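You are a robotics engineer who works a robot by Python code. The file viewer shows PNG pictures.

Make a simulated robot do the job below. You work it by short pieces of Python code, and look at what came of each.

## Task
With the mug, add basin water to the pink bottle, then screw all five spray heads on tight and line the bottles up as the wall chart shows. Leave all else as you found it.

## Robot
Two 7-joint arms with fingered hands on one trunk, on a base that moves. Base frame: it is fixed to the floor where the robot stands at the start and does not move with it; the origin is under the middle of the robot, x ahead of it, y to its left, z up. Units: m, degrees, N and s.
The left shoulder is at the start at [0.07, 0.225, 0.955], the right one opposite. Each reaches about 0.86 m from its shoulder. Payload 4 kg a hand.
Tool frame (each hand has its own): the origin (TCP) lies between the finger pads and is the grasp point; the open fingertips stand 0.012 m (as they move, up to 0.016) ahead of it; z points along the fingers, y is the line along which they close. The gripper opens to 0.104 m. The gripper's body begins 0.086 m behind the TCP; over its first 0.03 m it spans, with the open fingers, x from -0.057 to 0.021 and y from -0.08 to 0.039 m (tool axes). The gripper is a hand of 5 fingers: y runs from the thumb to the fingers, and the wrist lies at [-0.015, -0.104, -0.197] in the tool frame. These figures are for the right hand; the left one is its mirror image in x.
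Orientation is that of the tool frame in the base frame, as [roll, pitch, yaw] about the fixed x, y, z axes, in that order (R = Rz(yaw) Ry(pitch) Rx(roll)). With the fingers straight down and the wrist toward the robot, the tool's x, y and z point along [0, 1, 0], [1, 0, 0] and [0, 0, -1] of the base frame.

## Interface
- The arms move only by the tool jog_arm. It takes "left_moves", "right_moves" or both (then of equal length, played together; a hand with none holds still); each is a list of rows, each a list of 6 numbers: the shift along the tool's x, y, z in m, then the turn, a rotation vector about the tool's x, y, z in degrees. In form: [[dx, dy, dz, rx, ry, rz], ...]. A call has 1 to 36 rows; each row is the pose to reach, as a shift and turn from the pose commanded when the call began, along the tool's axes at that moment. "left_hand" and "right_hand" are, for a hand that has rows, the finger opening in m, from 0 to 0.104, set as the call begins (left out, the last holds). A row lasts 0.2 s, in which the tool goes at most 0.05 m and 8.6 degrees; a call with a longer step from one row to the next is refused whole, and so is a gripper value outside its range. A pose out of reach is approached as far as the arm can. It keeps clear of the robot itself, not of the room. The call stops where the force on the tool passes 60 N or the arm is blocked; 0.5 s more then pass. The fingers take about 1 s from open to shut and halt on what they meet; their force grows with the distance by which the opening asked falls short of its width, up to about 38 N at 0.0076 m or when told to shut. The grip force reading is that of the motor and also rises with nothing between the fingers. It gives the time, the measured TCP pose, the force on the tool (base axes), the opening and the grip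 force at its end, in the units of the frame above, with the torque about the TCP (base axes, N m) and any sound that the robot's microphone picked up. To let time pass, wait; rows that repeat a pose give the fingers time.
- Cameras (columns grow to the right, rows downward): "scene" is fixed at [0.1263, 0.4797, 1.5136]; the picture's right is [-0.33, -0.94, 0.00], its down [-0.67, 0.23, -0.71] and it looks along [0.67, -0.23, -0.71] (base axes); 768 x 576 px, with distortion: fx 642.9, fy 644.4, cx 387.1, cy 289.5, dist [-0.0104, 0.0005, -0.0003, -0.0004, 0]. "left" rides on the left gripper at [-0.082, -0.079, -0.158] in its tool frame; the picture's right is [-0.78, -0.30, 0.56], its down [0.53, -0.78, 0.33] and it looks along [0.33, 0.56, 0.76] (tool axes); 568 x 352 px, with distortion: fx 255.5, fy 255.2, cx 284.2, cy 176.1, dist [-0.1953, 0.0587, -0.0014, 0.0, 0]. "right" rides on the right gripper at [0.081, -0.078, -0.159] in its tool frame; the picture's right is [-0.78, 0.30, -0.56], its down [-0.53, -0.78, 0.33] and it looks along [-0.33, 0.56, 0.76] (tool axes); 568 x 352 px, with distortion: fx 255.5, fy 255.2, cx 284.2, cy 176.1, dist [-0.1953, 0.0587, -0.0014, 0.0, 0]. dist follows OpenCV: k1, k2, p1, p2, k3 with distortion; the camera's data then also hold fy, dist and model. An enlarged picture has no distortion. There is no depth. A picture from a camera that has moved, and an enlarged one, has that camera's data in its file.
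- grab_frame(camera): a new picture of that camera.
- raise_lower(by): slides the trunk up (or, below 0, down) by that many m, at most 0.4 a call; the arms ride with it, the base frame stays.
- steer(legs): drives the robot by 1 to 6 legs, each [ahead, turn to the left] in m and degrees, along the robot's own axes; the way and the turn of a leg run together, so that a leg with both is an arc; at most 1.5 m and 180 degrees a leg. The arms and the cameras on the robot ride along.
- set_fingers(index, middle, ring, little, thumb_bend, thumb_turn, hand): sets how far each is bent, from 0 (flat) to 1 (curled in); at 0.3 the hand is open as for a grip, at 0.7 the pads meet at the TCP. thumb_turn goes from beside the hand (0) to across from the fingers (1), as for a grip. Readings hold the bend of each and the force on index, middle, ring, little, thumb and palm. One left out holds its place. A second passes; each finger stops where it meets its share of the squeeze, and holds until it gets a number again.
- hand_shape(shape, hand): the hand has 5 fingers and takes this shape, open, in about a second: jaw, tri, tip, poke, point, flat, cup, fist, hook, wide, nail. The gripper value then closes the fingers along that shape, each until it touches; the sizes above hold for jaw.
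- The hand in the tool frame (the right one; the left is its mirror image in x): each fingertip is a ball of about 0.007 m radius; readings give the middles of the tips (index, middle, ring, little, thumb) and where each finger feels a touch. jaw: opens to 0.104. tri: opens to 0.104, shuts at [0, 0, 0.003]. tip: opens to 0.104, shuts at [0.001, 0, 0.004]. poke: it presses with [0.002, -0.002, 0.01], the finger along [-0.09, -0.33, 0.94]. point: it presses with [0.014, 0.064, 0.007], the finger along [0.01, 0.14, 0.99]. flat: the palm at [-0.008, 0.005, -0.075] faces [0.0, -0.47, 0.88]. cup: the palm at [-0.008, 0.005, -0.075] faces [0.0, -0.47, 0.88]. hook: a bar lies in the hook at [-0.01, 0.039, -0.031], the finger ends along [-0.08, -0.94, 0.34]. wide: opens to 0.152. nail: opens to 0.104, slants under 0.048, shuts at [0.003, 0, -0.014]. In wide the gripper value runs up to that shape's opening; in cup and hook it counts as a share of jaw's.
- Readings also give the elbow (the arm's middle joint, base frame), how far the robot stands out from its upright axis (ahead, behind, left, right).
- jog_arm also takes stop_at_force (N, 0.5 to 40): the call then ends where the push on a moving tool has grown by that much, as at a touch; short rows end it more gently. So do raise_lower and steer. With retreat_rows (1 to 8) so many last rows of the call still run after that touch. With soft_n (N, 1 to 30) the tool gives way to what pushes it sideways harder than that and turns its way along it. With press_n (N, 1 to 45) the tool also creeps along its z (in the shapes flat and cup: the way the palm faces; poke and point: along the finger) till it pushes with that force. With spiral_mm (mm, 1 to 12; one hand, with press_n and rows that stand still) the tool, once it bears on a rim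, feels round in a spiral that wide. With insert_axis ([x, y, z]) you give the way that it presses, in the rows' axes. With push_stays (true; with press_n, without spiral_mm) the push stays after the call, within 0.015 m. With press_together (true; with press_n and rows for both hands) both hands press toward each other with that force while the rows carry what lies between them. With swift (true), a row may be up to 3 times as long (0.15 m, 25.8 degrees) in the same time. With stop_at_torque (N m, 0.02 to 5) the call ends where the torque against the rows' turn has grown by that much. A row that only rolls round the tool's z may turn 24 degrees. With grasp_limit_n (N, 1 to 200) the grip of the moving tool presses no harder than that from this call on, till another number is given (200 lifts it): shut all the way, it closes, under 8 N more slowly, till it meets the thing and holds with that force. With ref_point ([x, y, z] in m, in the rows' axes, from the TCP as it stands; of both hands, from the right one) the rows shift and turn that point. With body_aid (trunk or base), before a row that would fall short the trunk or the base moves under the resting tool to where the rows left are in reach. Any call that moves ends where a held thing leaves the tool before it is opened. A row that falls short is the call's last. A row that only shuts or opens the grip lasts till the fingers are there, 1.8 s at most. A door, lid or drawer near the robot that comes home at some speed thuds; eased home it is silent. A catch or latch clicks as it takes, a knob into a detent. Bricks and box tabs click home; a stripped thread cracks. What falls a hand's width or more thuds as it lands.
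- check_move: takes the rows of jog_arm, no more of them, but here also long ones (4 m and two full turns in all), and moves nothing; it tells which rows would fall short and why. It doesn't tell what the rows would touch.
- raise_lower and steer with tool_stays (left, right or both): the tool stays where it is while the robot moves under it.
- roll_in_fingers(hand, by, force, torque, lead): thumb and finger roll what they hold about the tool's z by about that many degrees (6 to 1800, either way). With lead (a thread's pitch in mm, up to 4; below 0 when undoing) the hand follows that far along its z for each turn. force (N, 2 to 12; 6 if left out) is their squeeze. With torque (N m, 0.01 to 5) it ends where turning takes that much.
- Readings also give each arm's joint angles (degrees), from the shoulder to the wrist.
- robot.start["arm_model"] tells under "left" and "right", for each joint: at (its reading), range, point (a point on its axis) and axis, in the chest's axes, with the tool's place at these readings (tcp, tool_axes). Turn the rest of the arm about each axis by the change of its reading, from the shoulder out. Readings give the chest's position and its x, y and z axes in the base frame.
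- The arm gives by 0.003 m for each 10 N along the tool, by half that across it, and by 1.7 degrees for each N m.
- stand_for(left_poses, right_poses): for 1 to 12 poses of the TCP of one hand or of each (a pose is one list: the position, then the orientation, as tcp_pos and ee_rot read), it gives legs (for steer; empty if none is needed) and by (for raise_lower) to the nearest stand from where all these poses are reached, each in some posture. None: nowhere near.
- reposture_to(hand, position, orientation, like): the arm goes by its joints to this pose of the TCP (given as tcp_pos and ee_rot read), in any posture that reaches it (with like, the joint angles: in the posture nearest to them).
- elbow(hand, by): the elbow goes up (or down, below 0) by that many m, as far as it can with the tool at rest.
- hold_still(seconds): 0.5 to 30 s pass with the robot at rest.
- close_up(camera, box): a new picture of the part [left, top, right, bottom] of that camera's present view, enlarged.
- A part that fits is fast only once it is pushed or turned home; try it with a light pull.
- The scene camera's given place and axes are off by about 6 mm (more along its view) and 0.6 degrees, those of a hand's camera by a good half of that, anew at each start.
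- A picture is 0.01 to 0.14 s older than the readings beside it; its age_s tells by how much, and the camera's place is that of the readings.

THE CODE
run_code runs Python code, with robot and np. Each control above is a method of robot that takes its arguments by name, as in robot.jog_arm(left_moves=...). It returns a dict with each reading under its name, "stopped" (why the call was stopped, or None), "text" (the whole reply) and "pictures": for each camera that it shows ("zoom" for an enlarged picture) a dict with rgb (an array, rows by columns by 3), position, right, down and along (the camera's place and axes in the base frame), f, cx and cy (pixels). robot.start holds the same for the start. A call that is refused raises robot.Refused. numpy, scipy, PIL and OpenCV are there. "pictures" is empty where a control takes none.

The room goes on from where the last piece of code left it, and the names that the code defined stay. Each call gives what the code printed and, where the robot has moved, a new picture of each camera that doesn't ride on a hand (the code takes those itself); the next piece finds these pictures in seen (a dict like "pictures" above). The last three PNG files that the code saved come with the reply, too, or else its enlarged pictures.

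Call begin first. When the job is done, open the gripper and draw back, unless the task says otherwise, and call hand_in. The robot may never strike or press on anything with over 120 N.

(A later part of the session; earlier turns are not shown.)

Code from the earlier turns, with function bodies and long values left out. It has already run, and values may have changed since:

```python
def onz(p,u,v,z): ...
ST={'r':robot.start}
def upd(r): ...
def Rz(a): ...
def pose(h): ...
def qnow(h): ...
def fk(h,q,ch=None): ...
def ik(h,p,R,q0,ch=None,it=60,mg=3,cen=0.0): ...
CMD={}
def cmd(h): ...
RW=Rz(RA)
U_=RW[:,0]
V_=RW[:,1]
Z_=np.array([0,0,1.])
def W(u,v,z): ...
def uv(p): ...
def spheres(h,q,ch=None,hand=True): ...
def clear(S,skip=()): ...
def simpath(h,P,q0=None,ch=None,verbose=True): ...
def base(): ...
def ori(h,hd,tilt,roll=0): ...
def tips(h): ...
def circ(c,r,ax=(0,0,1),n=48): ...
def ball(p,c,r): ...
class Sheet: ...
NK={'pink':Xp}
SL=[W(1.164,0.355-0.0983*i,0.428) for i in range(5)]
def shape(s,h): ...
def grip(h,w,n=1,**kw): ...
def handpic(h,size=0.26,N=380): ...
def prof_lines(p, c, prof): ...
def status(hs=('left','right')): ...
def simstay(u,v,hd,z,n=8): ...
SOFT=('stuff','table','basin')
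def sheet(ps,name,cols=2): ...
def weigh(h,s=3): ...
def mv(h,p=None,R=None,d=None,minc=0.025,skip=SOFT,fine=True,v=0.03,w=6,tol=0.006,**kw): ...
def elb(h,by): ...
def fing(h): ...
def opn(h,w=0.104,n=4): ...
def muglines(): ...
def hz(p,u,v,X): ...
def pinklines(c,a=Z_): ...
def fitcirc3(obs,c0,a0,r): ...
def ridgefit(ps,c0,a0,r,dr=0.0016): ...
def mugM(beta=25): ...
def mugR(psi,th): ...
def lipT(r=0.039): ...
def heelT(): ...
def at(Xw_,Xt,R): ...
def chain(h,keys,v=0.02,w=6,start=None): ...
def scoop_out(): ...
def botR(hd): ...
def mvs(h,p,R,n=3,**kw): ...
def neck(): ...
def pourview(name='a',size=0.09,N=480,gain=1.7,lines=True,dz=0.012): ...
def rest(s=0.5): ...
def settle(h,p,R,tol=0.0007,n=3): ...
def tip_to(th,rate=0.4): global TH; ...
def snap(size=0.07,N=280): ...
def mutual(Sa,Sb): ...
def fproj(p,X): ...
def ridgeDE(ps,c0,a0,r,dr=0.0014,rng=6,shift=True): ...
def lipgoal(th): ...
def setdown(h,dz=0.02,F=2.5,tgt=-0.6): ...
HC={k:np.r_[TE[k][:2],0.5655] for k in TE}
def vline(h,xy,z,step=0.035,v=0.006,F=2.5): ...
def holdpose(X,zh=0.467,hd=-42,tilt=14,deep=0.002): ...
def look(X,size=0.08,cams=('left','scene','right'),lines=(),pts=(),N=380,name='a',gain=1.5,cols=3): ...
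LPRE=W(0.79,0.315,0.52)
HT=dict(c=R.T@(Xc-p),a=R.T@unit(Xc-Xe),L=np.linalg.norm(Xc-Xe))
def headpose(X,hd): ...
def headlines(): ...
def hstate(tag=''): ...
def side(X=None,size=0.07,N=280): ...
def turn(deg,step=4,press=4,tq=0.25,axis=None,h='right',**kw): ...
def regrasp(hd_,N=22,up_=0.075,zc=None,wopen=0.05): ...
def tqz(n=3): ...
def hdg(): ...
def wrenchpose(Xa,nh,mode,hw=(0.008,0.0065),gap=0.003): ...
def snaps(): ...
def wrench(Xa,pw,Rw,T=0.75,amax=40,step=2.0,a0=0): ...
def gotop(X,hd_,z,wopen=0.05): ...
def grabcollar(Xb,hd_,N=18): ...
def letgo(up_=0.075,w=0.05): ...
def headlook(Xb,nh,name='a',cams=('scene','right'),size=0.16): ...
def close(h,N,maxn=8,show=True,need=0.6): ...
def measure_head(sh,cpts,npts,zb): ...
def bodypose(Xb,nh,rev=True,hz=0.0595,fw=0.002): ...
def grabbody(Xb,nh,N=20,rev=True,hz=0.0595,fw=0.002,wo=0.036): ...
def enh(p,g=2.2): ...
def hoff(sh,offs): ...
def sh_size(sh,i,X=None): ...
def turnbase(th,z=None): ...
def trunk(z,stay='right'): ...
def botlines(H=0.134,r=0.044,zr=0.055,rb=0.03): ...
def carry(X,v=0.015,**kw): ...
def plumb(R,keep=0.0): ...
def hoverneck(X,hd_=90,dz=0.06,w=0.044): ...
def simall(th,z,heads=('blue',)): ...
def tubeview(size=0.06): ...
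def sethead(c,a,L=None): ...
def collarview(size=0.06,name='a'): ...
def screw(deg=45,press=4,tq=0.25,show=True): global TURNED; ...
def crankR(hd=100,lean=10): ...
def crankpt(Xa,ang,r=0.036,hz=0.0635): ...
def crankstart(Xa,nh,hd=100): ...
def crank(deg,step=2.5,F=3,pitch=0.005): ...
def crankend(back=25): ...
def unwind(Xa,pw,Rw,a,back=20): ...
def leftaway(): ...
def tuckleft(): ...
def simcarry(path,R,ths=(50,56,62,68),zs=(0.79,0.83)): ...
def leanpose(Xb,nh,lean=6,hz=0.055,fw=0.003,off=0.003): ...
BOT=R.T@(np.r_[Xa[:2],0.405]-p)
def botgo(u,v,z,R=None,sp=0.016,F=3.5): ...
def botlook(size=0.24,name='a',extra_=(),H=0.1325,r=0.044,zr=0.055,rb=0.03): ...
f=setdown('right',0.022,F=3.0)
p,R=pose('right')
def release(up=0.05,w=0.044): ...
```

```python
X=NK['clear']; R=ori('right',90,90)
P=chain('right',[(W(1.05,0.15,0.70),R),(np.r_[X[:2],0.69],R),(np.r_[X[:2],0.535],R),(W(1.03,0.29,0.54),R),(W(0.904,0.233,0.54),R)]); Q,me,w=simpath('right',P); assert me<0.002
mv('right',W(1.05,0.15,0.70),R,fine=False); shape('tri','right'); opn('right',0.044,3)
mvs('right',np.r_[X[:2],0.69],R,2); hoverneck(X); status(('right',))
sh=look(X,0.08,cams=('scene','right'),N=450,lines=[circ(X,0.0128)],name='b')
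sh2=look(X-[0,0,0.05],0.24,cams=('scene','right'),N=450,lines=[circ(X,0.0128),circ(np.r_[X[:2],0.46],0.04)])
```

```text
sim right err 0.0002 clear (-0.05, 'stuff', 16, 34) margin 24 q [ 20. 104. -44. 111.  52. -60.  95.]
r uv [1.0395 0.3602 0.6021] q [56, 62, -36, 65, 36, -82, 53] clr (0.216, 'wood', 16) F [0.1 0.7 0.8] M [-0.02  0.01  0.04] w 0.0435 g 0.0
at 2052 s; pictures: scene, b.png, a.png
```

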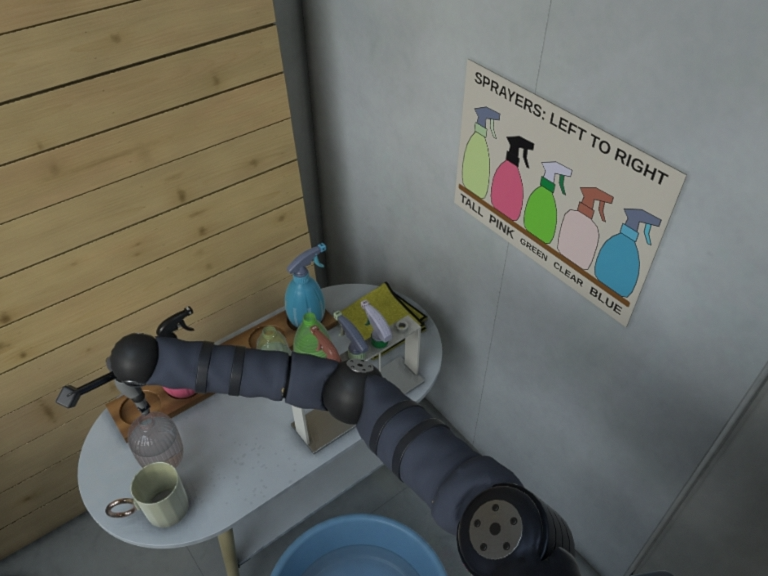

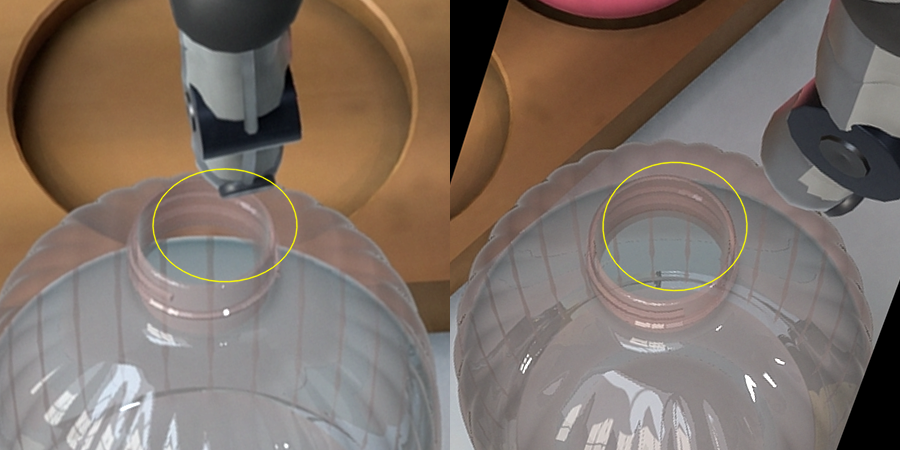

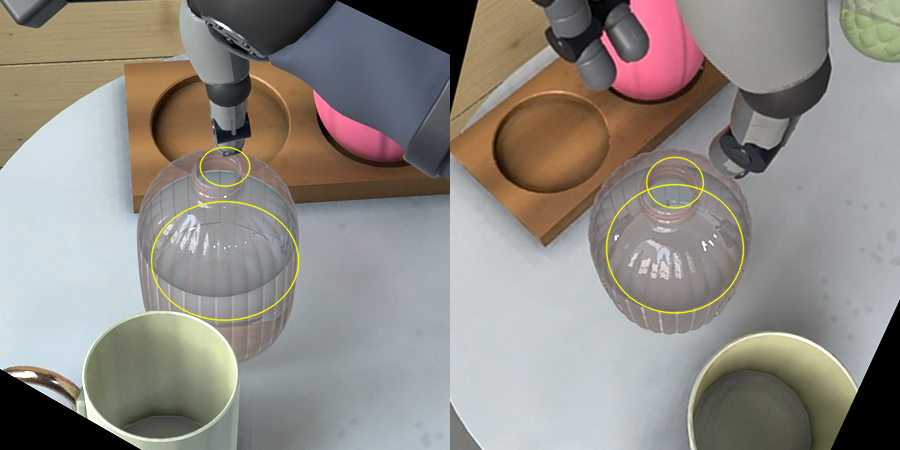

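```python
X3=sh.tri((203,238),(663,240)); print([uv(onz(*sh.ob(*c),0.540)) for c in ((203,238),(663,240))])
X=np.mean([onz(*sh.ob(*c),0.540) for c in ((203,238),(663,240))],0); NK['clear']=X
R=cmd('right')[1]; mv('right',np.r_[X[:2],0.57],R)
r=mv('right',np.r_[X[:2],0.5365],R,v=0.004,stop_at_force=2.0,fine=False); print(r['stopped']); rest(); status(('right',)); fing('right')
sh=look(X,0.10,cams=('scene','right'),lines=[circ(X,0.0128)],N=450)
```

```text
tri uv [1.038  0.3639 0.5389] err mm [0.7 0.7]
[array([1.0366, 0.3644, 0.54  ]), array([1.0381, 0.3636, 0.54  ])]
None
r uv [1.0381 0.3655 0.536 ] q [51, 61, -39, 63, 36, -74, 58] clr (0.217, 'wood', 16) F [-0.1  0.  -0.2] M [-0.03  0.01  0.  ] w 0.0435 g 0.0
r w 0.0435 g 0.0 ff [0.0, 0.0, 0.0, 0.0, 0.0, 0.1] bend [0.53, 0.53, 0.95, 0.96, 0.54, 1.0] touch None F [-0.1  0.  -0.2]
at 2064 s; pictures: scene, a.png
```

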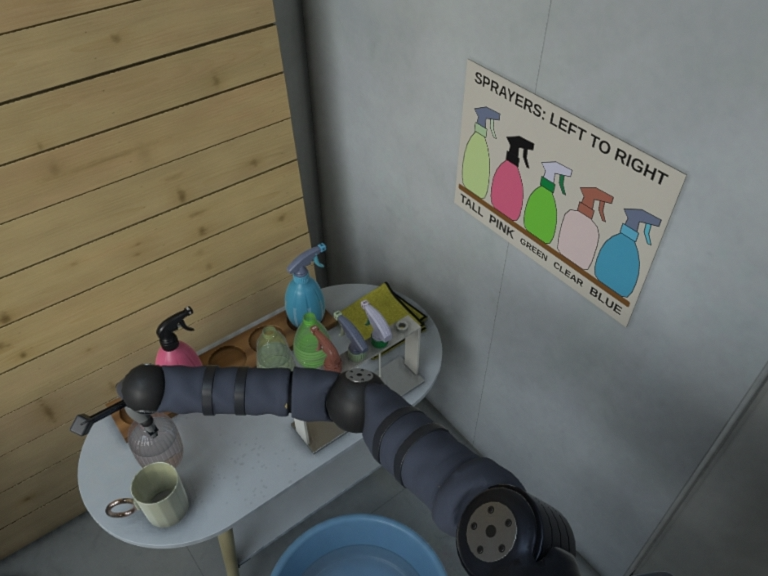

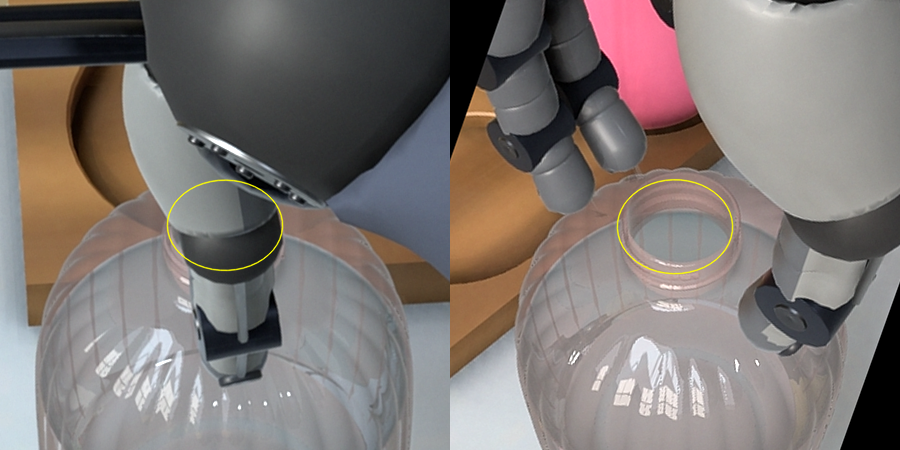

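```python
mv('right',W(1.038,0.3632,0.5358),R)
close('right',20); rest(); CMD.pop('right',None); p,R=pose('right'); print(uv(p), uv(weigh('right',1))); z0=p[2]
r=mv('right',d=[0,0,0.007],v=0.002,fine=False); f=weigh('right',2); print('F',uv(f),'M',uv(ST['r']['right_moment']),'z',pose('right')[0][2]); fing('right')
sh=look(X-[0,0,0.06],0.2,cams=('scene','right'),N=450)
```

```text
r w 0.0147 g 19.7 ff [8.7, 11.5, 0.1, 0.0, 19.0, 0.0] bend [0.66, 0.68, 1.0, 1.0, 0.59, 1.0] touch [[0.0072, 0.0084, 0.004], [-0.0063, 0.0063, 0.0081], None, None, [0.0003, -0.017, 0.0045]] F [-0.5 -0.   4.5]
[1.0394 0.3635 0.5395] [-0.3944 -0.5343  4.15  ]
Traceback (most recent call last):
  File "code170", line 3, in <module>
    r=mv('right',d=[0,0,0.007],v=0.002,fine=False); f=weigh('right',2); print('F',uv(f),'M',uv(ST['r']['right_moment']),'z',pose('right')[0][2]); fing('right')
  File "code33", line 16, in mv
    if 'out of reach' in ex or np.linalg.norm(pose(h)[0]-p)>tol: CMD.pop(h,None); raise RuntimeError('fell short '+str(uv(pose(h)[0])))
                                                                                  ^^^^^^^^^^^^^^^^^^^^^^^^^^^^^^^^^^^^^^^^^^^^^^^^^^^^^
RuntimeError: fell short [1.0403 0.3648 0.5403]
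at 2079 s; pictures: scene
```

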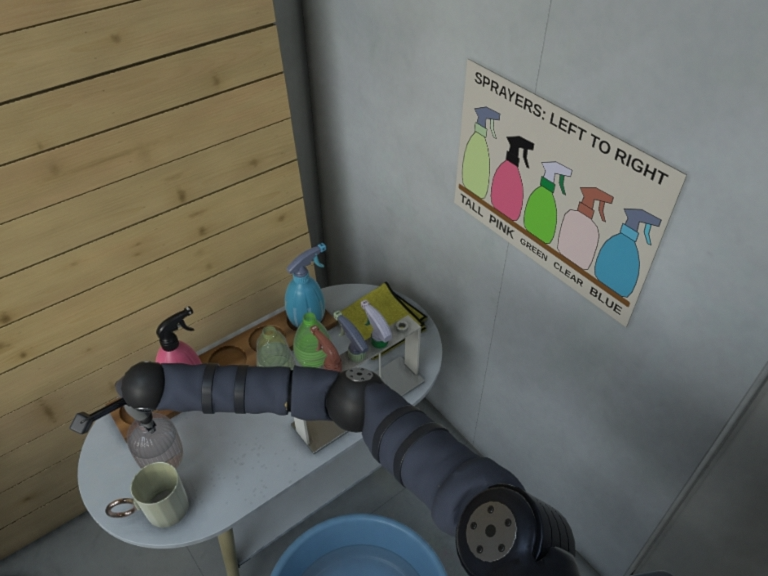

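```python
f=weigh('right',1.5); print('F',uv(f),'M',uv(ST['r']['right_moment']),'p',uv(pose('right')[0])); fing('right'); print(ST['r']['right_fingertips'])
sh=look(X-[0,0,0.03],0.14,cams=('scene','right'),N=450,lines=[circ(X,0.0128)])
```

```text
F [ 0.0354 -0.0851 -3.95  ] M [-0.0502 -0.0573  0.01  ] p [1.0384 0.3639 0.5408]
r w 0.014 g 20.5 ff [10.6, 12.3, 0.1, 0.0, 17.6, 0.0] bend [0.65, 0.68, 1.0, 1.0, 0.59, 1.0] touch [[0.009, 0.009, 0.0043], [-0.0038, 0.0062, 0.0103], None, None, [0.0011, -0.0162, 0.0026]] F [-0.5 -0.9 -3. ]
[[0.0103, 0.0135, 0.0044], [-0.008, 0.0091, 0.0032], [-0.0252, -0.0043, -0.0658], [-0.0372, -0.006, -0.0708], [0.0001, -0.021, 0.0025]]
at 2084 s; pictures: scene, a.png
```

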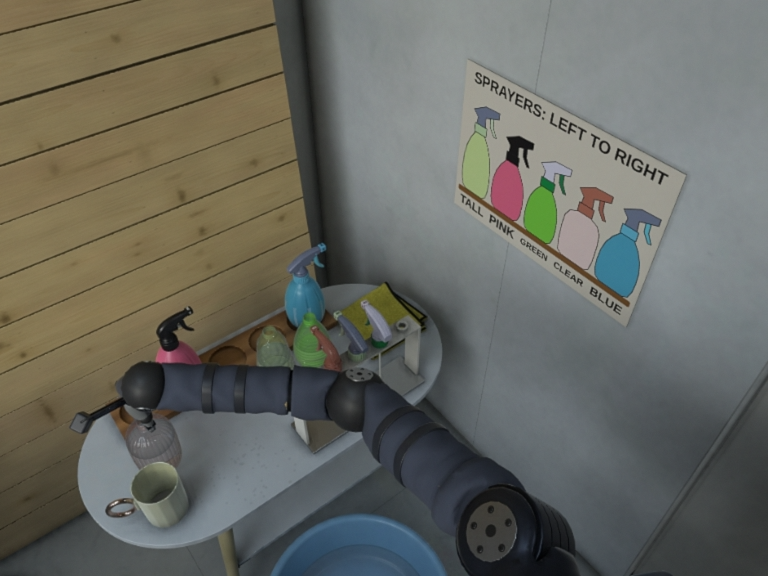

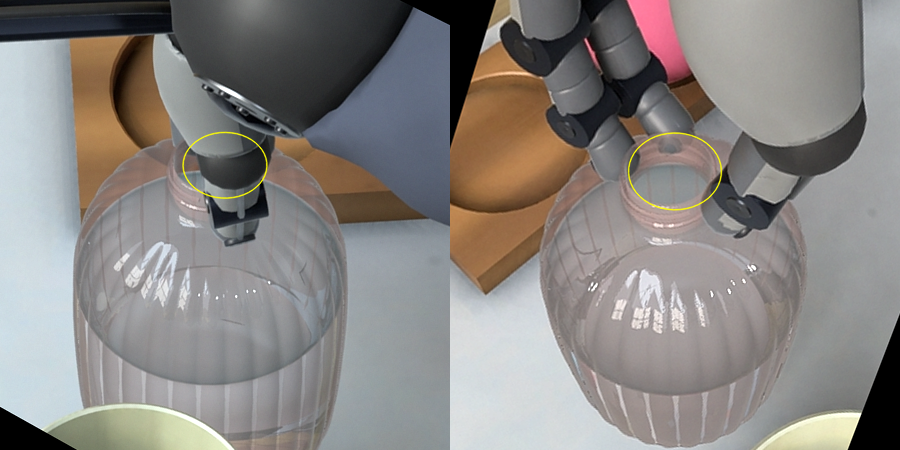

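```python
CMD.pop('right',None); mv('right',d=[0,0,0.005],v=0.002,fine=False,tol=0.01)
f=weigh('right',1.5); print('F',uv(f),'M',uv(ST['r']['right_moment']),'p',uv(pose('right')[0])); fing('right')
sh=look(X-[0,0,0.05],0.2,cams=('scene','right'),N=450,lines=[circ(X,0.0128)])
```

```text
F [ 0.247  -0.0487 -4.33  ] M [-0.0031 -0.0095 -0.04  ] p [1.0407 0.3636 0.5456]
r w 0.0134 g 20.0 ff [11.0, 9.3, 0.0, 0.0, 16.6, 0.0] bend [0.65, 0.69, 1.0, 1.0, 0.59, 1.0] touch [[0.0074, 0.0091, 0.0041], [-0.0038, 0.0054, 0.0079], None, None, [0.0019, -0.0164, 0.0039]] F [ 0.7 -0.3 -3.4]
at 2091 s; pictures: scene, a.png
```

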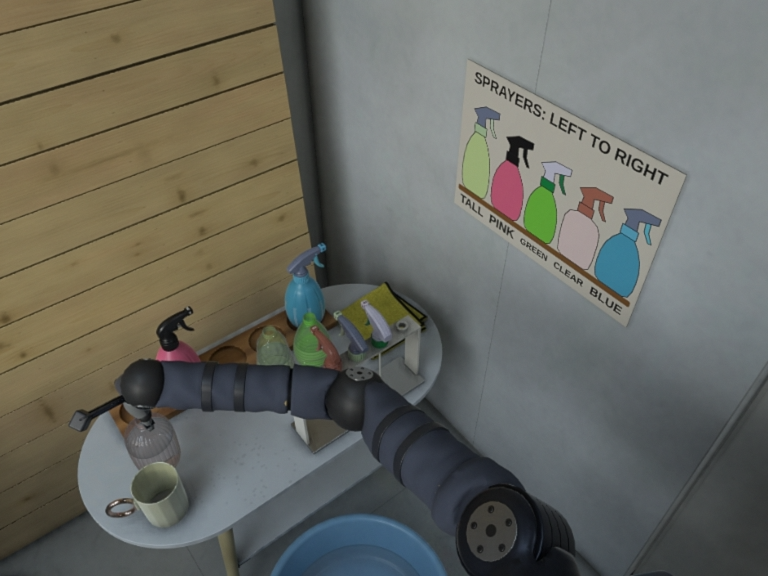

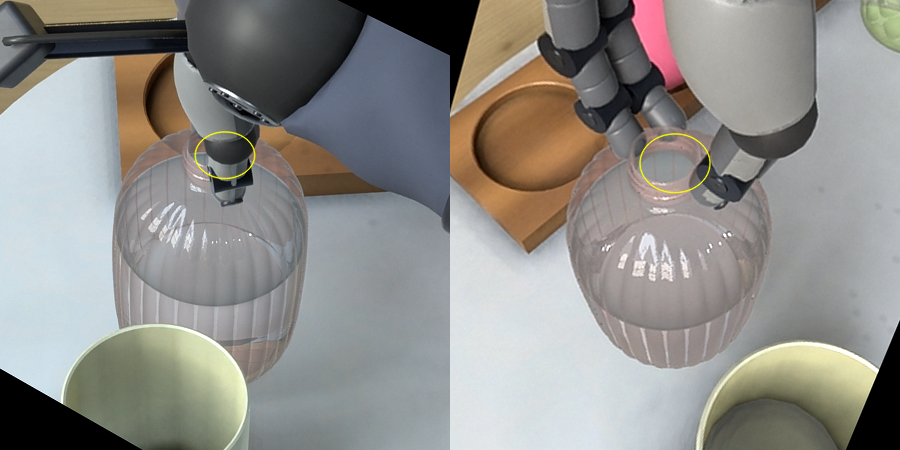

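```python
z=0.5465; R=cmd('right')[1]
for k in [(W(1.033,0.29,z),R),(W(0.909,0.231,z),R)]:
    r=mv('right',*k,v=0.012,fine=False,stop_at_force=4); fing('right'); assert not r['stopped']
rest(); print(uv(pose('right')[0]))
f=setdown('right',0.014,F=3.0); fing('right')
XW=W(0.9055,0.233,0.540)
sh=look(XW-[0,0,0.05],0.2,cams=('scene','right'),N=450,lines=[circ(XW,0.0128)])
```

```text
r w 0.0137 g 20.1 ff [13.9, 7.7, 0.1, 0.0, 17.2, 0.0] bend [0.66, 0.7, 1.0, 1.0, 0.59, 1.0] touch [[0.0065, 0.0089, 0.0044], [-0.0048, 0.0025, 0.0079], None, None, [0.0013, -0.0153, 0.0038]] F [ 0.1  0.4 -3.7]
r w 0.0137 g 19.7 ff [12.4, 8.5, 0.1, 0.0, 16.2, 0.0] bend [0.66, 0.7, 1.0, 1.0, 0.59, 1.0] touch [[0.0073, 0.0092, 0.0044], [-0.005, 0.0038, 0.0086], None, None, [-0.0006, -0.0164, 0.0039]] F [-0.1 -0.7 -4.3]
[0.9089 0.2314 0.5478]
>> stopped in row 6 (right hand): the force on the tool changed by as much as was asked; the commanded pose now lies on the row's line, as far along as the tool got
stopped: stopped in row 6 (right hand): the force on the tool changed by as muc
  z 0.5413 F [-0.13 -0.11 -3.9 ]
  z 0.5410 F [-0.47  0.06 -2.24]
  z 0.5410 F [-0.14  0.32 -2.08]
  z 0.5411 F [-0.56 -0.1  -0.14]
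r w 0.013 g 19.9 ff [13.6, 3.2, 0.0, 0.0, 17.0, 0.1] bend [0.66, 0.7, 1.0, 1.0, 0.6, 1.0] touch [[0.0097, 0.0094, 0.0042], [-0.0053, 0.0037, 0.007], None, None, [0.0019, -0.0157, 0.0038]] F [-0.6 -0.9 -0.5]
at 2112 s; pictures: scene, a.png
```

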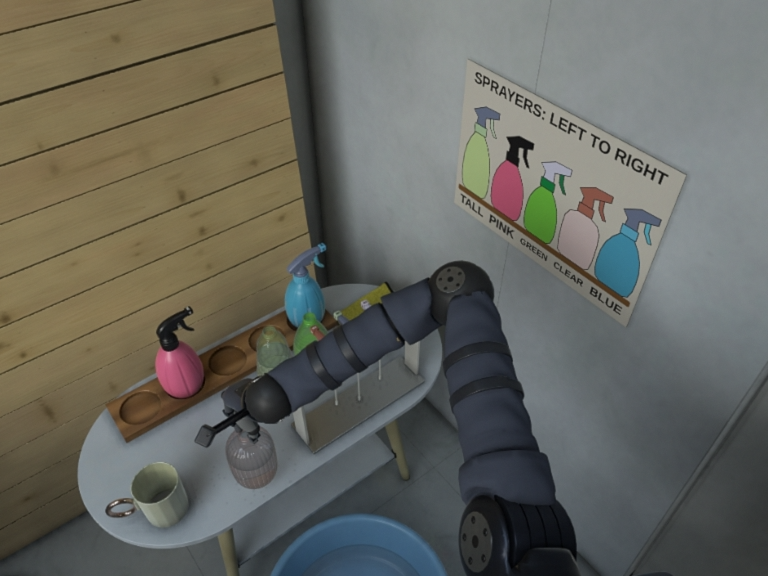

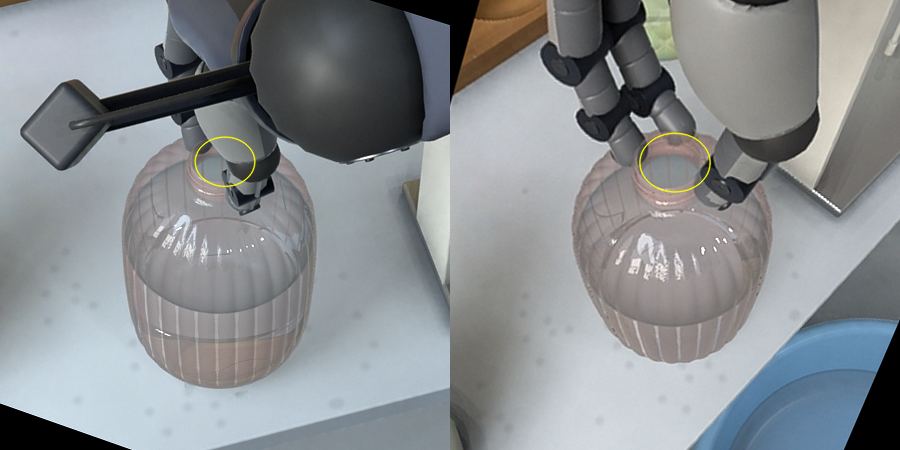

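```python
CMD.pop('right',None); opn('right',0.030,3); opn('right',0.044,3); rest(); CMD.pop('right',None)
r=mv('right',d=[0,0,0.06],v=0.008,stop_at_force=3,fine=False); assert not r['stopped']
mv('right',d=[0,0,0.075],fine=False); shape('jaw','right'); opn('right',0.04,3)
turnbase(23.5); trunk(0.77); status()
XP=W(0.9045,0.235,0.539); pb,Rb=holdpose(XP,zh=0.465)
mvs('left',LPRE,Rb,3,grip=0.104); mv('left',pb-0.075*Rb[:,2],Rb); status(); print(base())
sh2=look(XP-[0,0,0.06],0.25,cams=('left','scene','right'),N=400,lines=[circ(XP,0.0128),circ(np.r_[XP[:2],0.46],0.042)],name='b')
sh=look(XP,0.06,N=400,lines=[circ(XP,0.0128)])
```

```text
turnbase 9.284747434543163e-05 (0.204, 'wall', 6) (0.089, 'shelf', 6) [  70.   24.  -43.   79.   28. -100.   49.]
None [ 0.1921  0.1593 57.6108  0.8073]
l uv [0.5254 0.4261 0.4319] q [17, 16, -52, 110, 29, -49, 83] clr (0.126, 'shelf', 13) F [ 0.3  0.1 -0.4] M [ 0.02  0.03 -0.03] w 0.0955 g 0.1
r uv [0.9129 0.2335 0.6738] q [13, 95, 1, 106, 63, -90, 70] clr (0.21, 'wall', 6) F [ 0.4 -0.   0.4] M [ 0.02  0.02 -0.01] w 0.0401 g 0.0
>> left hand out of reach, approached as far as the arm can: row 5 (row 5: the arm would meet the robot's body; short by 0.015 m and 1.0 degrees)
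Traceback (most recent call last):
  File "code174", line 6, in <module>
    mvs('left',LPRE,Rb,3,grip=0.104); mv('left',pb-0.075*Rb[:,2],Rb); status(); print(base())
    ~~~^^^^^^^^^^^^^^^^^^^^^^^^^^^^^
  File "code54", line 4, in mvs
    for k in interp(p0,R0,np.array(p),R,n,ease=False): mv(h,*k,fine=False,**kw)
                                                       ~~^^^^^^^^^^^^^^^^^^^^^^
  File "code33", line 16, in mv
    if 'out of reach' in ex or np.linalg.norm(pose(h)[0]-p)>tol: CMD.pop(h,None); raise RuntimeError('fell short '+str(uv(pose(h)[0])))
                                                                                  ^^^^^^^^^^^^^^^^^^^^^^^^^^^^^^^^^^^^^^^^^^^^^^^^^^^^^
RuntimeError: fell short [0.7774 0.3214 0.5153]
at 2137 s; pictures: scene
```

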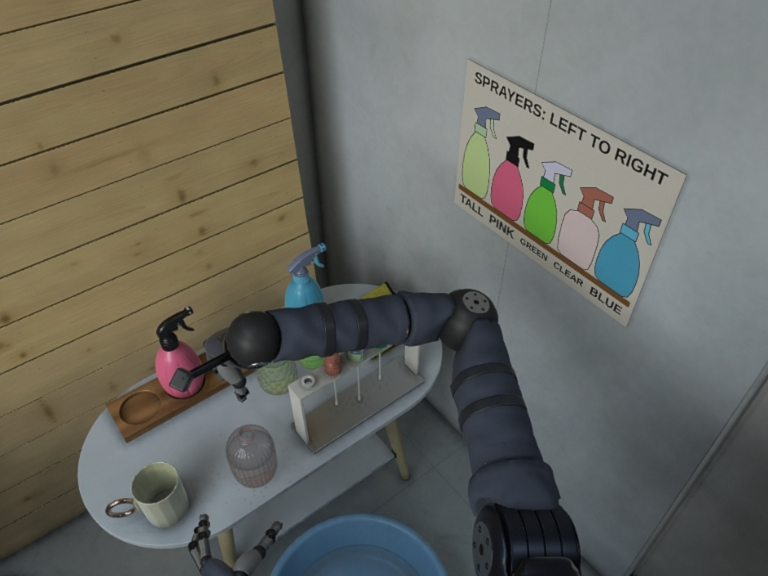

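```python
status(); tuckleft(); print(base())
p,R=pose('right'); q0=qnow('right'); q1,e=ik('right',p,R,[88,98,-78,106,60,-80,70]); print(q1.round(),e)
for s in np.linspace(0,1,7):
    q=q0+(q1-q0)*s; x=fk('right',q)[0]; print(uv(x),clear(spheres('right',q),SOFT))
print(ST['r']['right_tcp_pos'],ST['r']['right_ee_rot'])
```

```text
l uv [0.7774 0.3214 0.5153] q [61, -18, -99, 62, -20, -23, 172] clr (0.095, 'shelf', 6) F [ 1.2 -0.8  0.5] M [ 0.02 -0.04  0.03] w 0.0955 g 0.1
r uv [0.9128 0.2334 0.6735] q [12, 95, 2, 106, 64, -90, 70] clr (0.211, 'wall', 6) F [ 0.6 -0.6  0.2] M [-0.01 -0.03 -0.02] w 0.0401 g 0.1
elbow left [0.2865 0.4995 0.6214] [61, -18, -98, 62, -20, -23, 172] left hand out of reach, approached as far as the arm can: row 1
elbow left [0.207  0.4992 0.5329] [42, -7, -77, 80, 6, -28, 120] 
elbow left [0.1453 0.4602 0.4792] [27, -1, -62, 92, 18, -38, 92] 
l uv [0.5257 0.429  0.4313] q [24, 20, -60, 110, 29, -45, 92] clr (0.088, 'shelf', 6) F [-0.2  0.1  0.6] M [ 0.03 -0.05 -0.01] w 0.0955 g 0.0
[ 0.1916  0.1599 57.6289  0.7698]
[ 91.  89. -72. 105.  60. -95.  67.] 9.2479776618992e-05
[0.9105 0.2337 0.6737] (0.211, 'wall', 6)
[0.9126 0.2258 0.6716] (0.207, 'wall', 6)
[0.9135 0.2219 0.6692] (0.205, 'wall', 6)
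[0.9135 0.2216 0.6674] (0.206, 'wall', 6)
[0.9132 0.2242 0.6671] (0.209, 'wall', 6)
[0.9127 0.2284 0.669 ] (0.213, 'wall', 6)
[0.9126 0.2333 0.6733] (0.217, 'wall', 6)
[0.7959, 0.5039, 0.6734] [-179.7, 0.2, 108.1]
at 2149 s; pictures: scene
```

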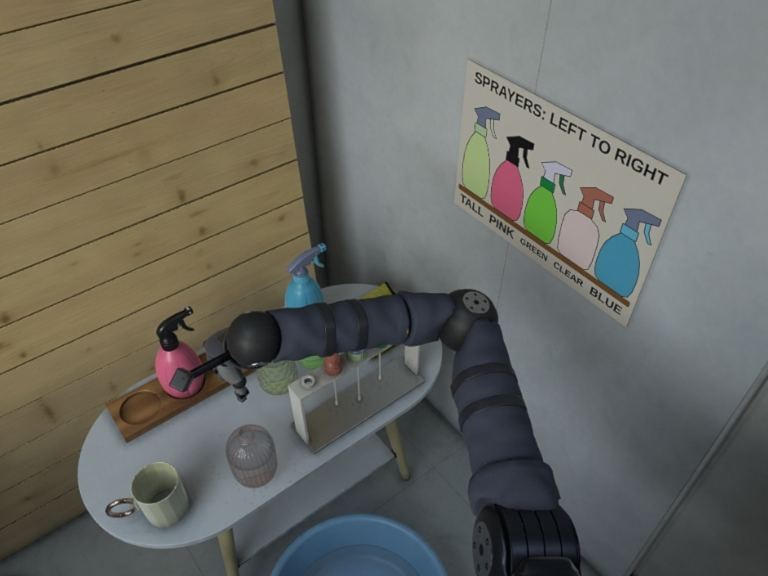

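```python
def repost(like,h='right',maxdev=0.04):
    rest(); p,R=pose(h); q0=qnow(h); q1,e=ik(h,p,R,like); assert e<0.001
    dev=max(np.linalg.norm(fk(h,q0+(q1-q0)*s)[0]-p) for s in np.linspace(0,1,9)); wc=min(clear(spheres(h,q0+(q1-q0)*s),SOFT) for s in np.linspace(0,1,9))
    print('repost to',q1.round(),'dev %.3f'%dev,wc); assert dev<maxdev and wc[0]>0.05
    r=upd(robot.reposture_to(hand=h,position=ST['r'][h+'_tcp_pos'],orientation=ST['r'][h+'_ee_rot'],like=[float(x) for x in q1])); CMD.clear(); print(r['stopped']); rest(); status((h,))
_tb=turnbase
def turnbase(th):
    _tb(th)
    if abs(base()[2]-th)>2.5: raise RuntimeError('base landed at %.1f'%base()[2])
mv('right',d=[0,0,0.04],fine=False)
repost([88,92,-75,103,60,-97,67])
turnbase(23.5); status()
```

```text
repost to [  94.   87.  -69.  102.   60. -101.   63.] dev 0.040 (0.196, 'wall', 6)
None
r uv [0.9114 0.2352 0.7135] q [77, 86, -51, 103, 59, -102, 63] clr (0.233, 'wall', 6) F [-0.5  0.6 -0.6] M [-0.02  0.02 -0.02] w 0.0401 g 0.0
turnbase 5.696433186685956e-05 (0.23, 'wall', 6) (0.053, 'shelf', 6) [ 88.  28. -61.  74.  46. -98.  56.]
None [ 0.1932  0.1591 23.1929  0.7772]
l uv [0.6191 0.1938 0.4297] q [23, 20, -60, 109, 29, -44, 92] clr (0.059, 'shelf', 6) F [ 0.2 -0.7  1.1] M [0.01 0.04 0.01] w 0.0955 g 0.2
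r uv [0.9123 0.2312 0.7143] q [88, 28, -60, 73, 46, -98, 55] clr (0.249, 'wall', 6) F [ 0.2 -0.2  0. ] M [ 0.04  0.01 -0.04] w 0.0401 g 0.0
at 2164 s; pictures: scene
```

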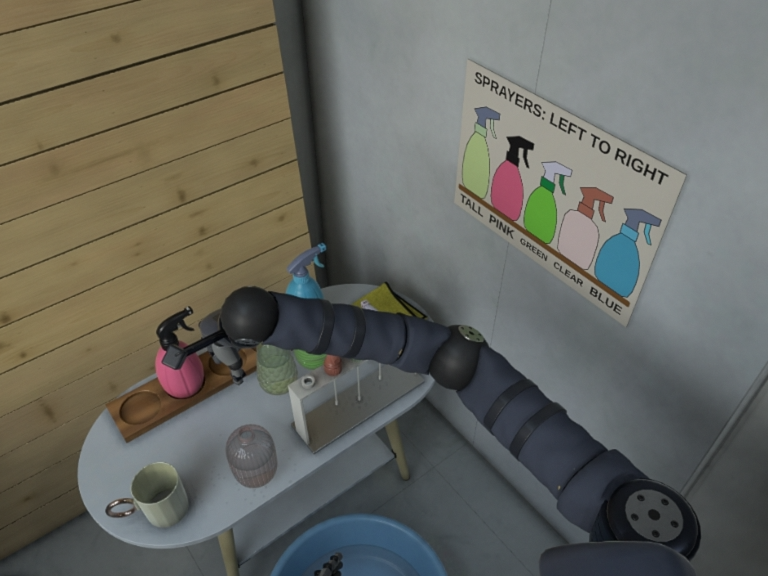

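```python
elb('left',-0.04); trunk(0.768)
mvs('left',LPRE,Rb,3,grip=0.104); mv('left',pb-0.075*Rb[:,2],Rb); status(); print(base())
sh2=look(XP-[0,0,0.06],0.25,cams=('left','scene','right'),N=400,lines=[circ(XP,0.0128),circ(np.r_[XP[:2],0.46],0.042)],name='b')
sh=look(XP,0.06,N=400,lines=[circ(XP,0.0128)])
```

```text
elbow left [0.2115 0.4539 0.4593] [9, 9, -42, 108, 31, -54, 69] 
l uv [0.8522 0.2822 0.4833] q [30, -3, -43, 74, -20, -25, 120] clr (0.161, 'shelf', 6) F [ 0.3  1.  -0.3] M [0.01 0.04 0.03] w 0.0955 g 0.1
r uv [0.914  0.2318 0.7143] q [89, 27, -60, 72, 46, -99, 54] clr (0.252, 'wall', 6) F [-0.6 -0.3  0.7] M [-0.02 -0.03 -0.01] w 0.0401 g 0.1
[ 0.1915  0.1597 23.2334  0.7666]
at 2180 s; pictures: scene, b.png, a.png
```

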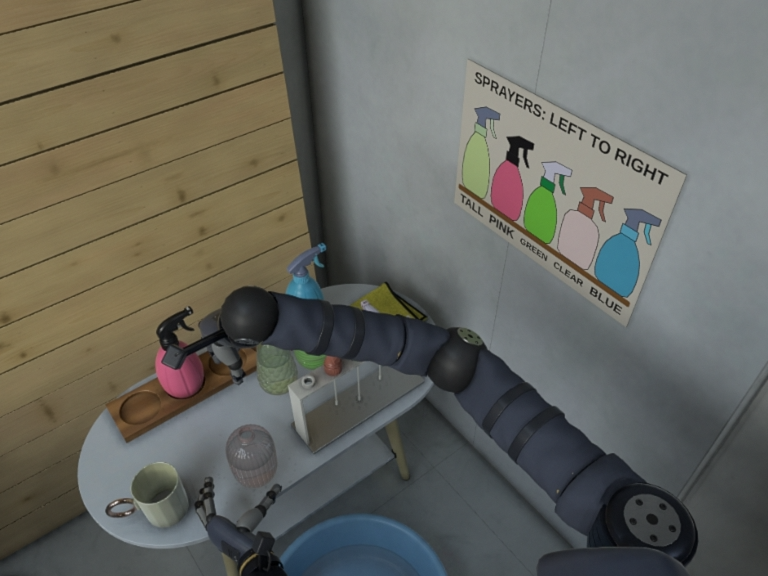

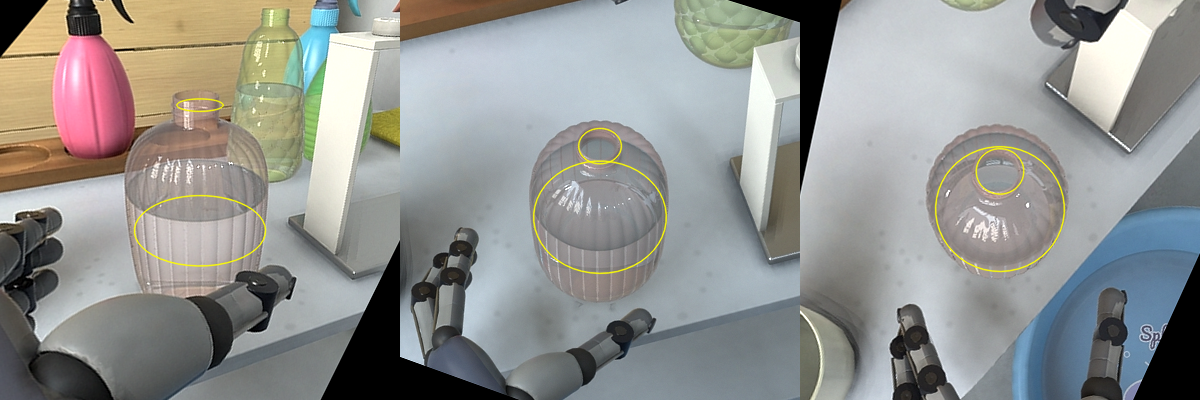

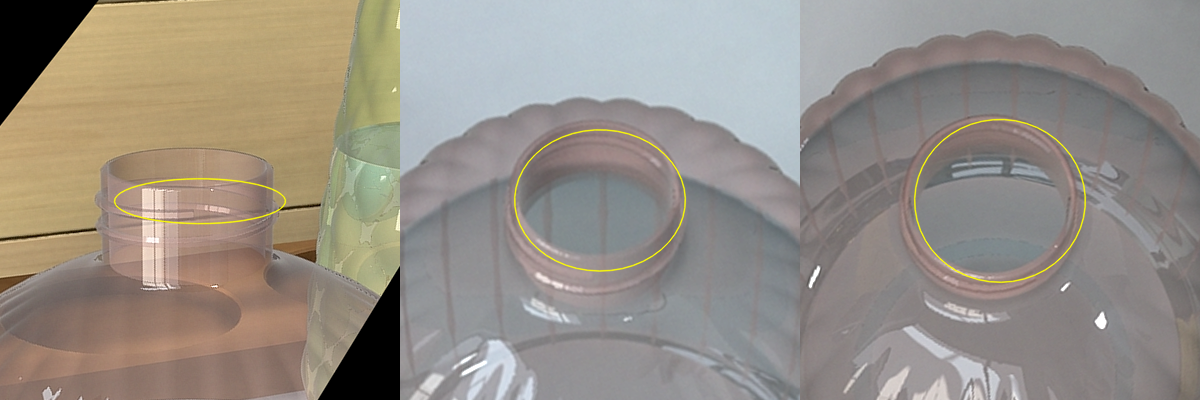

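```python
nk=sh.tri((187,168),(597,191),(993,197))
print(ST['r']['left_fingertips'],ST['r']['left_bend']); opn('left',0.09,3); shape('jaw','left'); opn('left',0.104,4); rest(); print(ST['r']['left_fingertips'],ST['r']['left_bend'],ST['r']['left_gripper_width'])
```

```text
tri uv [0.904  0.2364 0.5438] err mm [0.8 1.1 0.5]
[[-0.0054, 0.0586, 0.0024], [0.0109, 0.0582, 0.004], [0.0285, 0.0603, 0.001], [0.0432, 0.0573, -0.0201], [-0.0001, -0.059, 0.0022]] [0.31, 0.3, 0.3, 0.3, 0.34, 0.97]
[[-0.0066, 0.0581, 0.0033], [0.0109, 0.0593, 0.0038], [0.0274, 0.0593, 0.0011], [0.0436, 0.057, -0.0202], [0.0, -0.0585, 0.0024]] [0.32, 0.3, 0.3, 0.31, 0.34, 0.98] 0.0953
at 2187 s; pictures: scene
```

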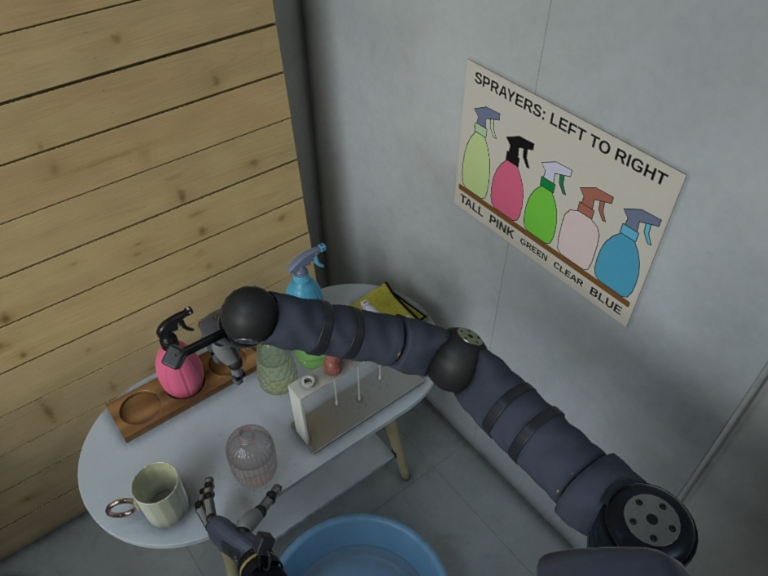

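```python
XP=W(0.9045,0.2358,0.542); pb,Rb=holdpose(XP,zh=0.465); pb=pb-0.001*Rb[:,1]
r=mv('left',pb,Rb,v=0.006,stop_at_force=2.0,fine=False); assert not r['stopped']
settle('left',pb,Rb,tol=0.001,n=2); status(('left',))
close('left',24); rest(); status(('left',))
Xb=np.r_[HC['clear'][:2],0.567]; p,R=bodypose(Xb,0)
mvs('right',p+[0,0,0.06],R,3,grip=0.036); settle('right',p+[0,0,0.06],R); status(('right',)); fing('left')
sh2=look(XP,0.06,N=400,lines=[circ(XP,0.0128)],name='b')
sh=headlook(Xb,0,cams=('left','scene','right'))
```

```text
l uv [0.9071 0.2337 0.4673] q [49, -8, -69, 50, -40, -26, 168] clr (0.164, 'shelf', 6) F [0.1 0.5 0. ] M [0.01 0.01 0.03] w 0.0953 g 0.1
l w 0.0688 g 24.2 ff [14.7, 5.8, 3.2, 0.1, 24.8, 0.0] bend [0.4, 0.39, 0.39, 0.33, 0.49, 0.99] touch [[-0.0064, 0.0433, 0.0039], [0.0108, 0.0433, 0.0041], [0.0271, 0.0425, -0.001], None, [0.0, -0.0391, 0.0027]] F [-0.8 -1.3 -0.9]
l uv [0.9058 0.2328 0.4669] q [49, -8, -69, 50, -40, -26, 168] clr (0.164, 'shelf', 6) F [-1.1 -1.   0.5] M [ 0.03  0.01 -0.03] w 0.0688 g 24.3
r uv [0.9122 0.0448 0.6855] q [79, 51, -44, 62, 94, -94, -58] clr (0.116, 'wall', 6) F [ 0.3  0.1 -0.4] M [ 0.03  0.01 -0.03] w 0.0363 g 0.0
l w 0.0672 g 23.9 ff [14.9, 6.2, 3.4, 0.1, 24.3, 0.1] bend [0.4, 0.39, 0.39, 0.33, 0.5, 0.99] touch [[-0.005, 0.0433, 0.0042], [0.0118, 0.0426, 0.0045], [0.0273, 0.0426, -0.0002], None, [0.0, -0.0388, 0.0033]] F [ 0.7  0.1 -0.5]
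at 2213 s; pictures: scene, b.png, a.png
```

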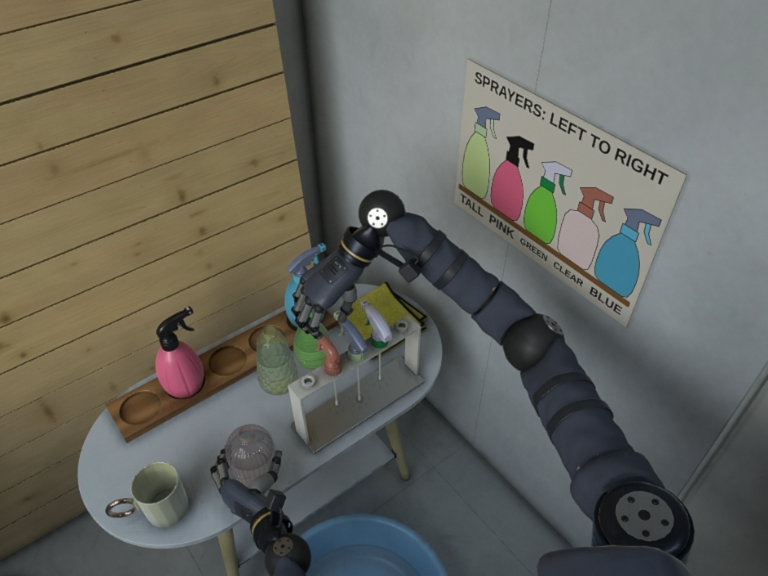

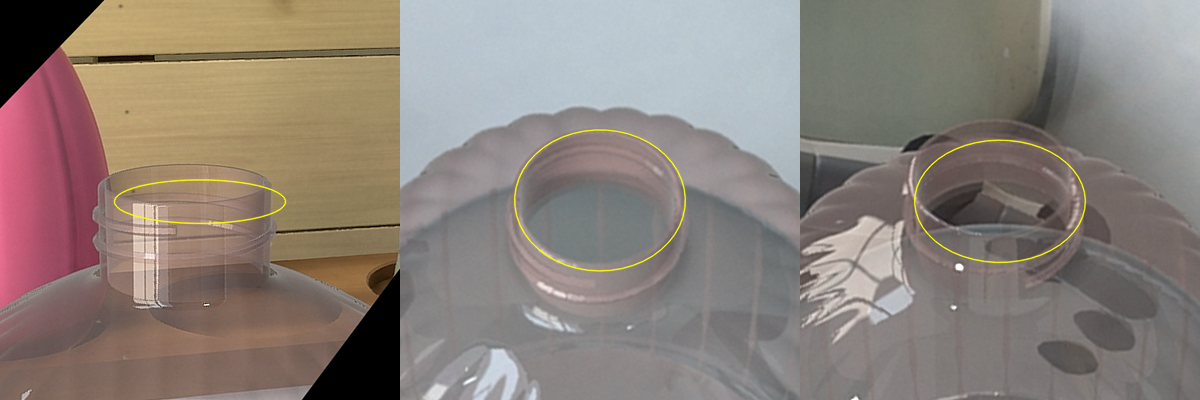

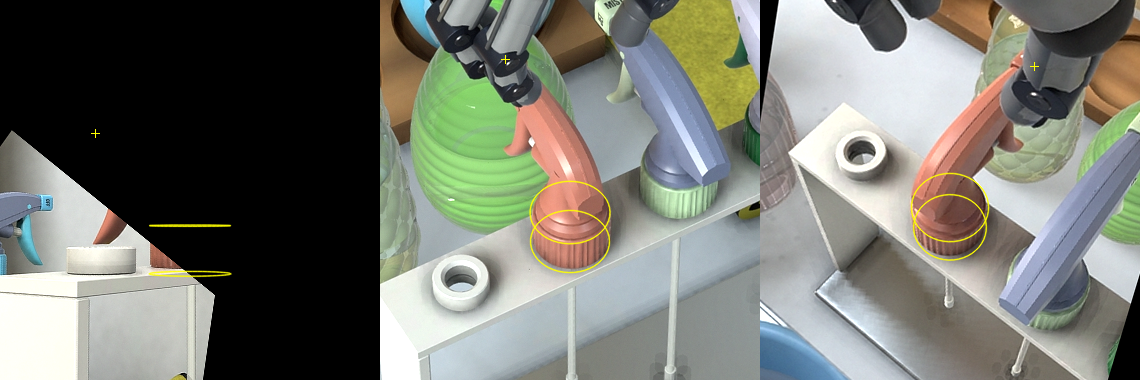

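```python
def pickhead(nm,hz=0.057,fw=0.004,N=22,off=0.0025,wo=0.036):
    Xb=np.r_[HC[nm][:2],0.567]+0.001*U_; p,R=bodypose(Xb,0,hz=hz,fw=fw); p=p+off*V_
    mv('right',p+[0,0,0.035],R,grip=wo,fine=False)
    r=mv('right',p,R,v=0.005,stop_at_force=2.0,fine=False); assert not r['stopped']
    settle('right',p,R,tol=0.001,n=2); fing('right')
    close('right',N); rest(); CMD.pop('right',None); p,R=pose('right'); f=weigh('right',1); print(uv(p),uv(f))
    HT['c']=R.T@(Xb-p); HT['a']=R.T@Z_; HT['n']=R.T@(RW@Rz(0)[:,0])
    return Xb
Xb=pickhead('clear')
sh=headlook(Xb,0,cams=('scene','right'),size=0.14)
```

```text
r w 0.0363 g 0.0 ff [0.0, 0.1, 0.1, 0.0, 0.1, 0.0] bend [0.56, 0.57, 0.56, 0.56, 0.56, 1.0] touch None F [ 0.1  0.8 -0.1]
r w 0.0077 g 22.0 ff [11.6, 6.0, 2.1, 0.1, 19.7, 0.0] bend [0.66, 0.69, 0.71, 0.7, 0.66, 1.0] touch [[0.005, 0.0084, 0.0039], [-0.0099, 0.0043, 0.0032], [-0.0262, -0.0004, -0.0017], None, [0.0008, -0.0073, 0.0025]] F [ 0.2 -0.3 -0.4]
[0.9152 0.0495 0.6233] [-0.1476 -0.1308  0.22  ]
at 2227 s; pictures: scene, a.png
```

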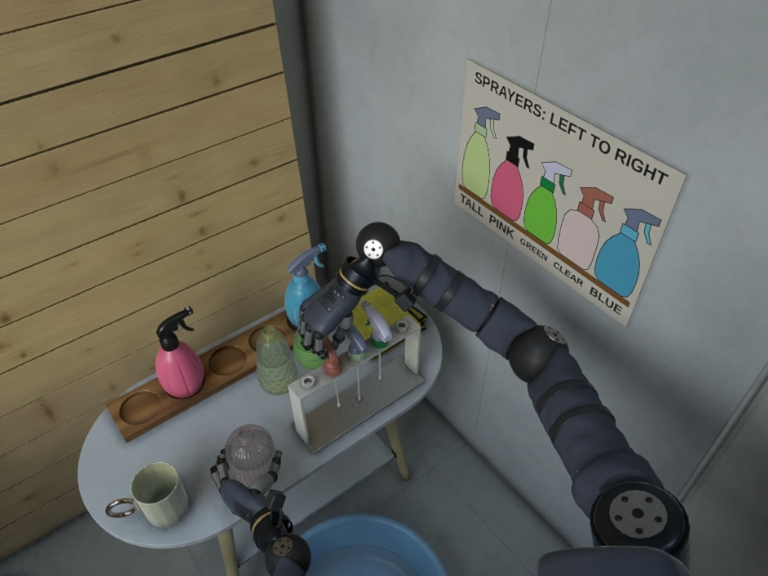

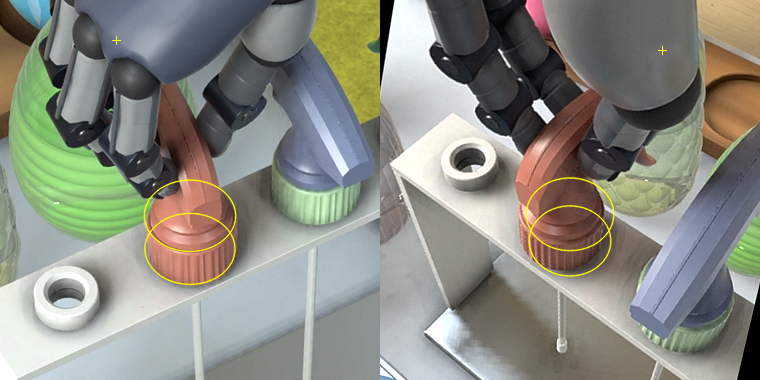

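```python
p,R=pose('right'); ok=vline('right',p-0.001*V_,p[2]+0.018); print(ok); fing('right'); HT['L']=0.115
def tubeview2(size=0.06):
    p,R=pose('right'); c=p+R@HT['c']; a=R@HT['a']; te=c-a*HT['L']
    s1=look(te,size,N=380,name='a',lines=[circ(te,0.003,a),np.array([te,c])])
    s2=look(c,size,cams=('scene','right'),N=380,name='b',lines=headlines()+[np.array([te,c])])
    print('collar',uv(c),'tube end',uv(te)); return s1,s2
s1,s2=tubeview2()
```

```text
True
r w 0.0071 g 21.6 ff [11.7, 4.6, 5.2, 0.1, 21.1, 0.0] bend [0.68, 0.69, 0.71, 0.7, 0.65, 1.0] touch [[0.0072, 0.0069, 0.0036], [-0.0095, 0.0044, 0.0018], [-0.0256, 0.0006, -0.0007], None, [0.0007, -0.0082, 0.0019]] F [0.5 0.4 0. ]
collar [0.91   0.0455 0.5848] tube end [0.91   0.0456 0.4698]
at 2233 s; pictures: scene, a.png, b.png
```

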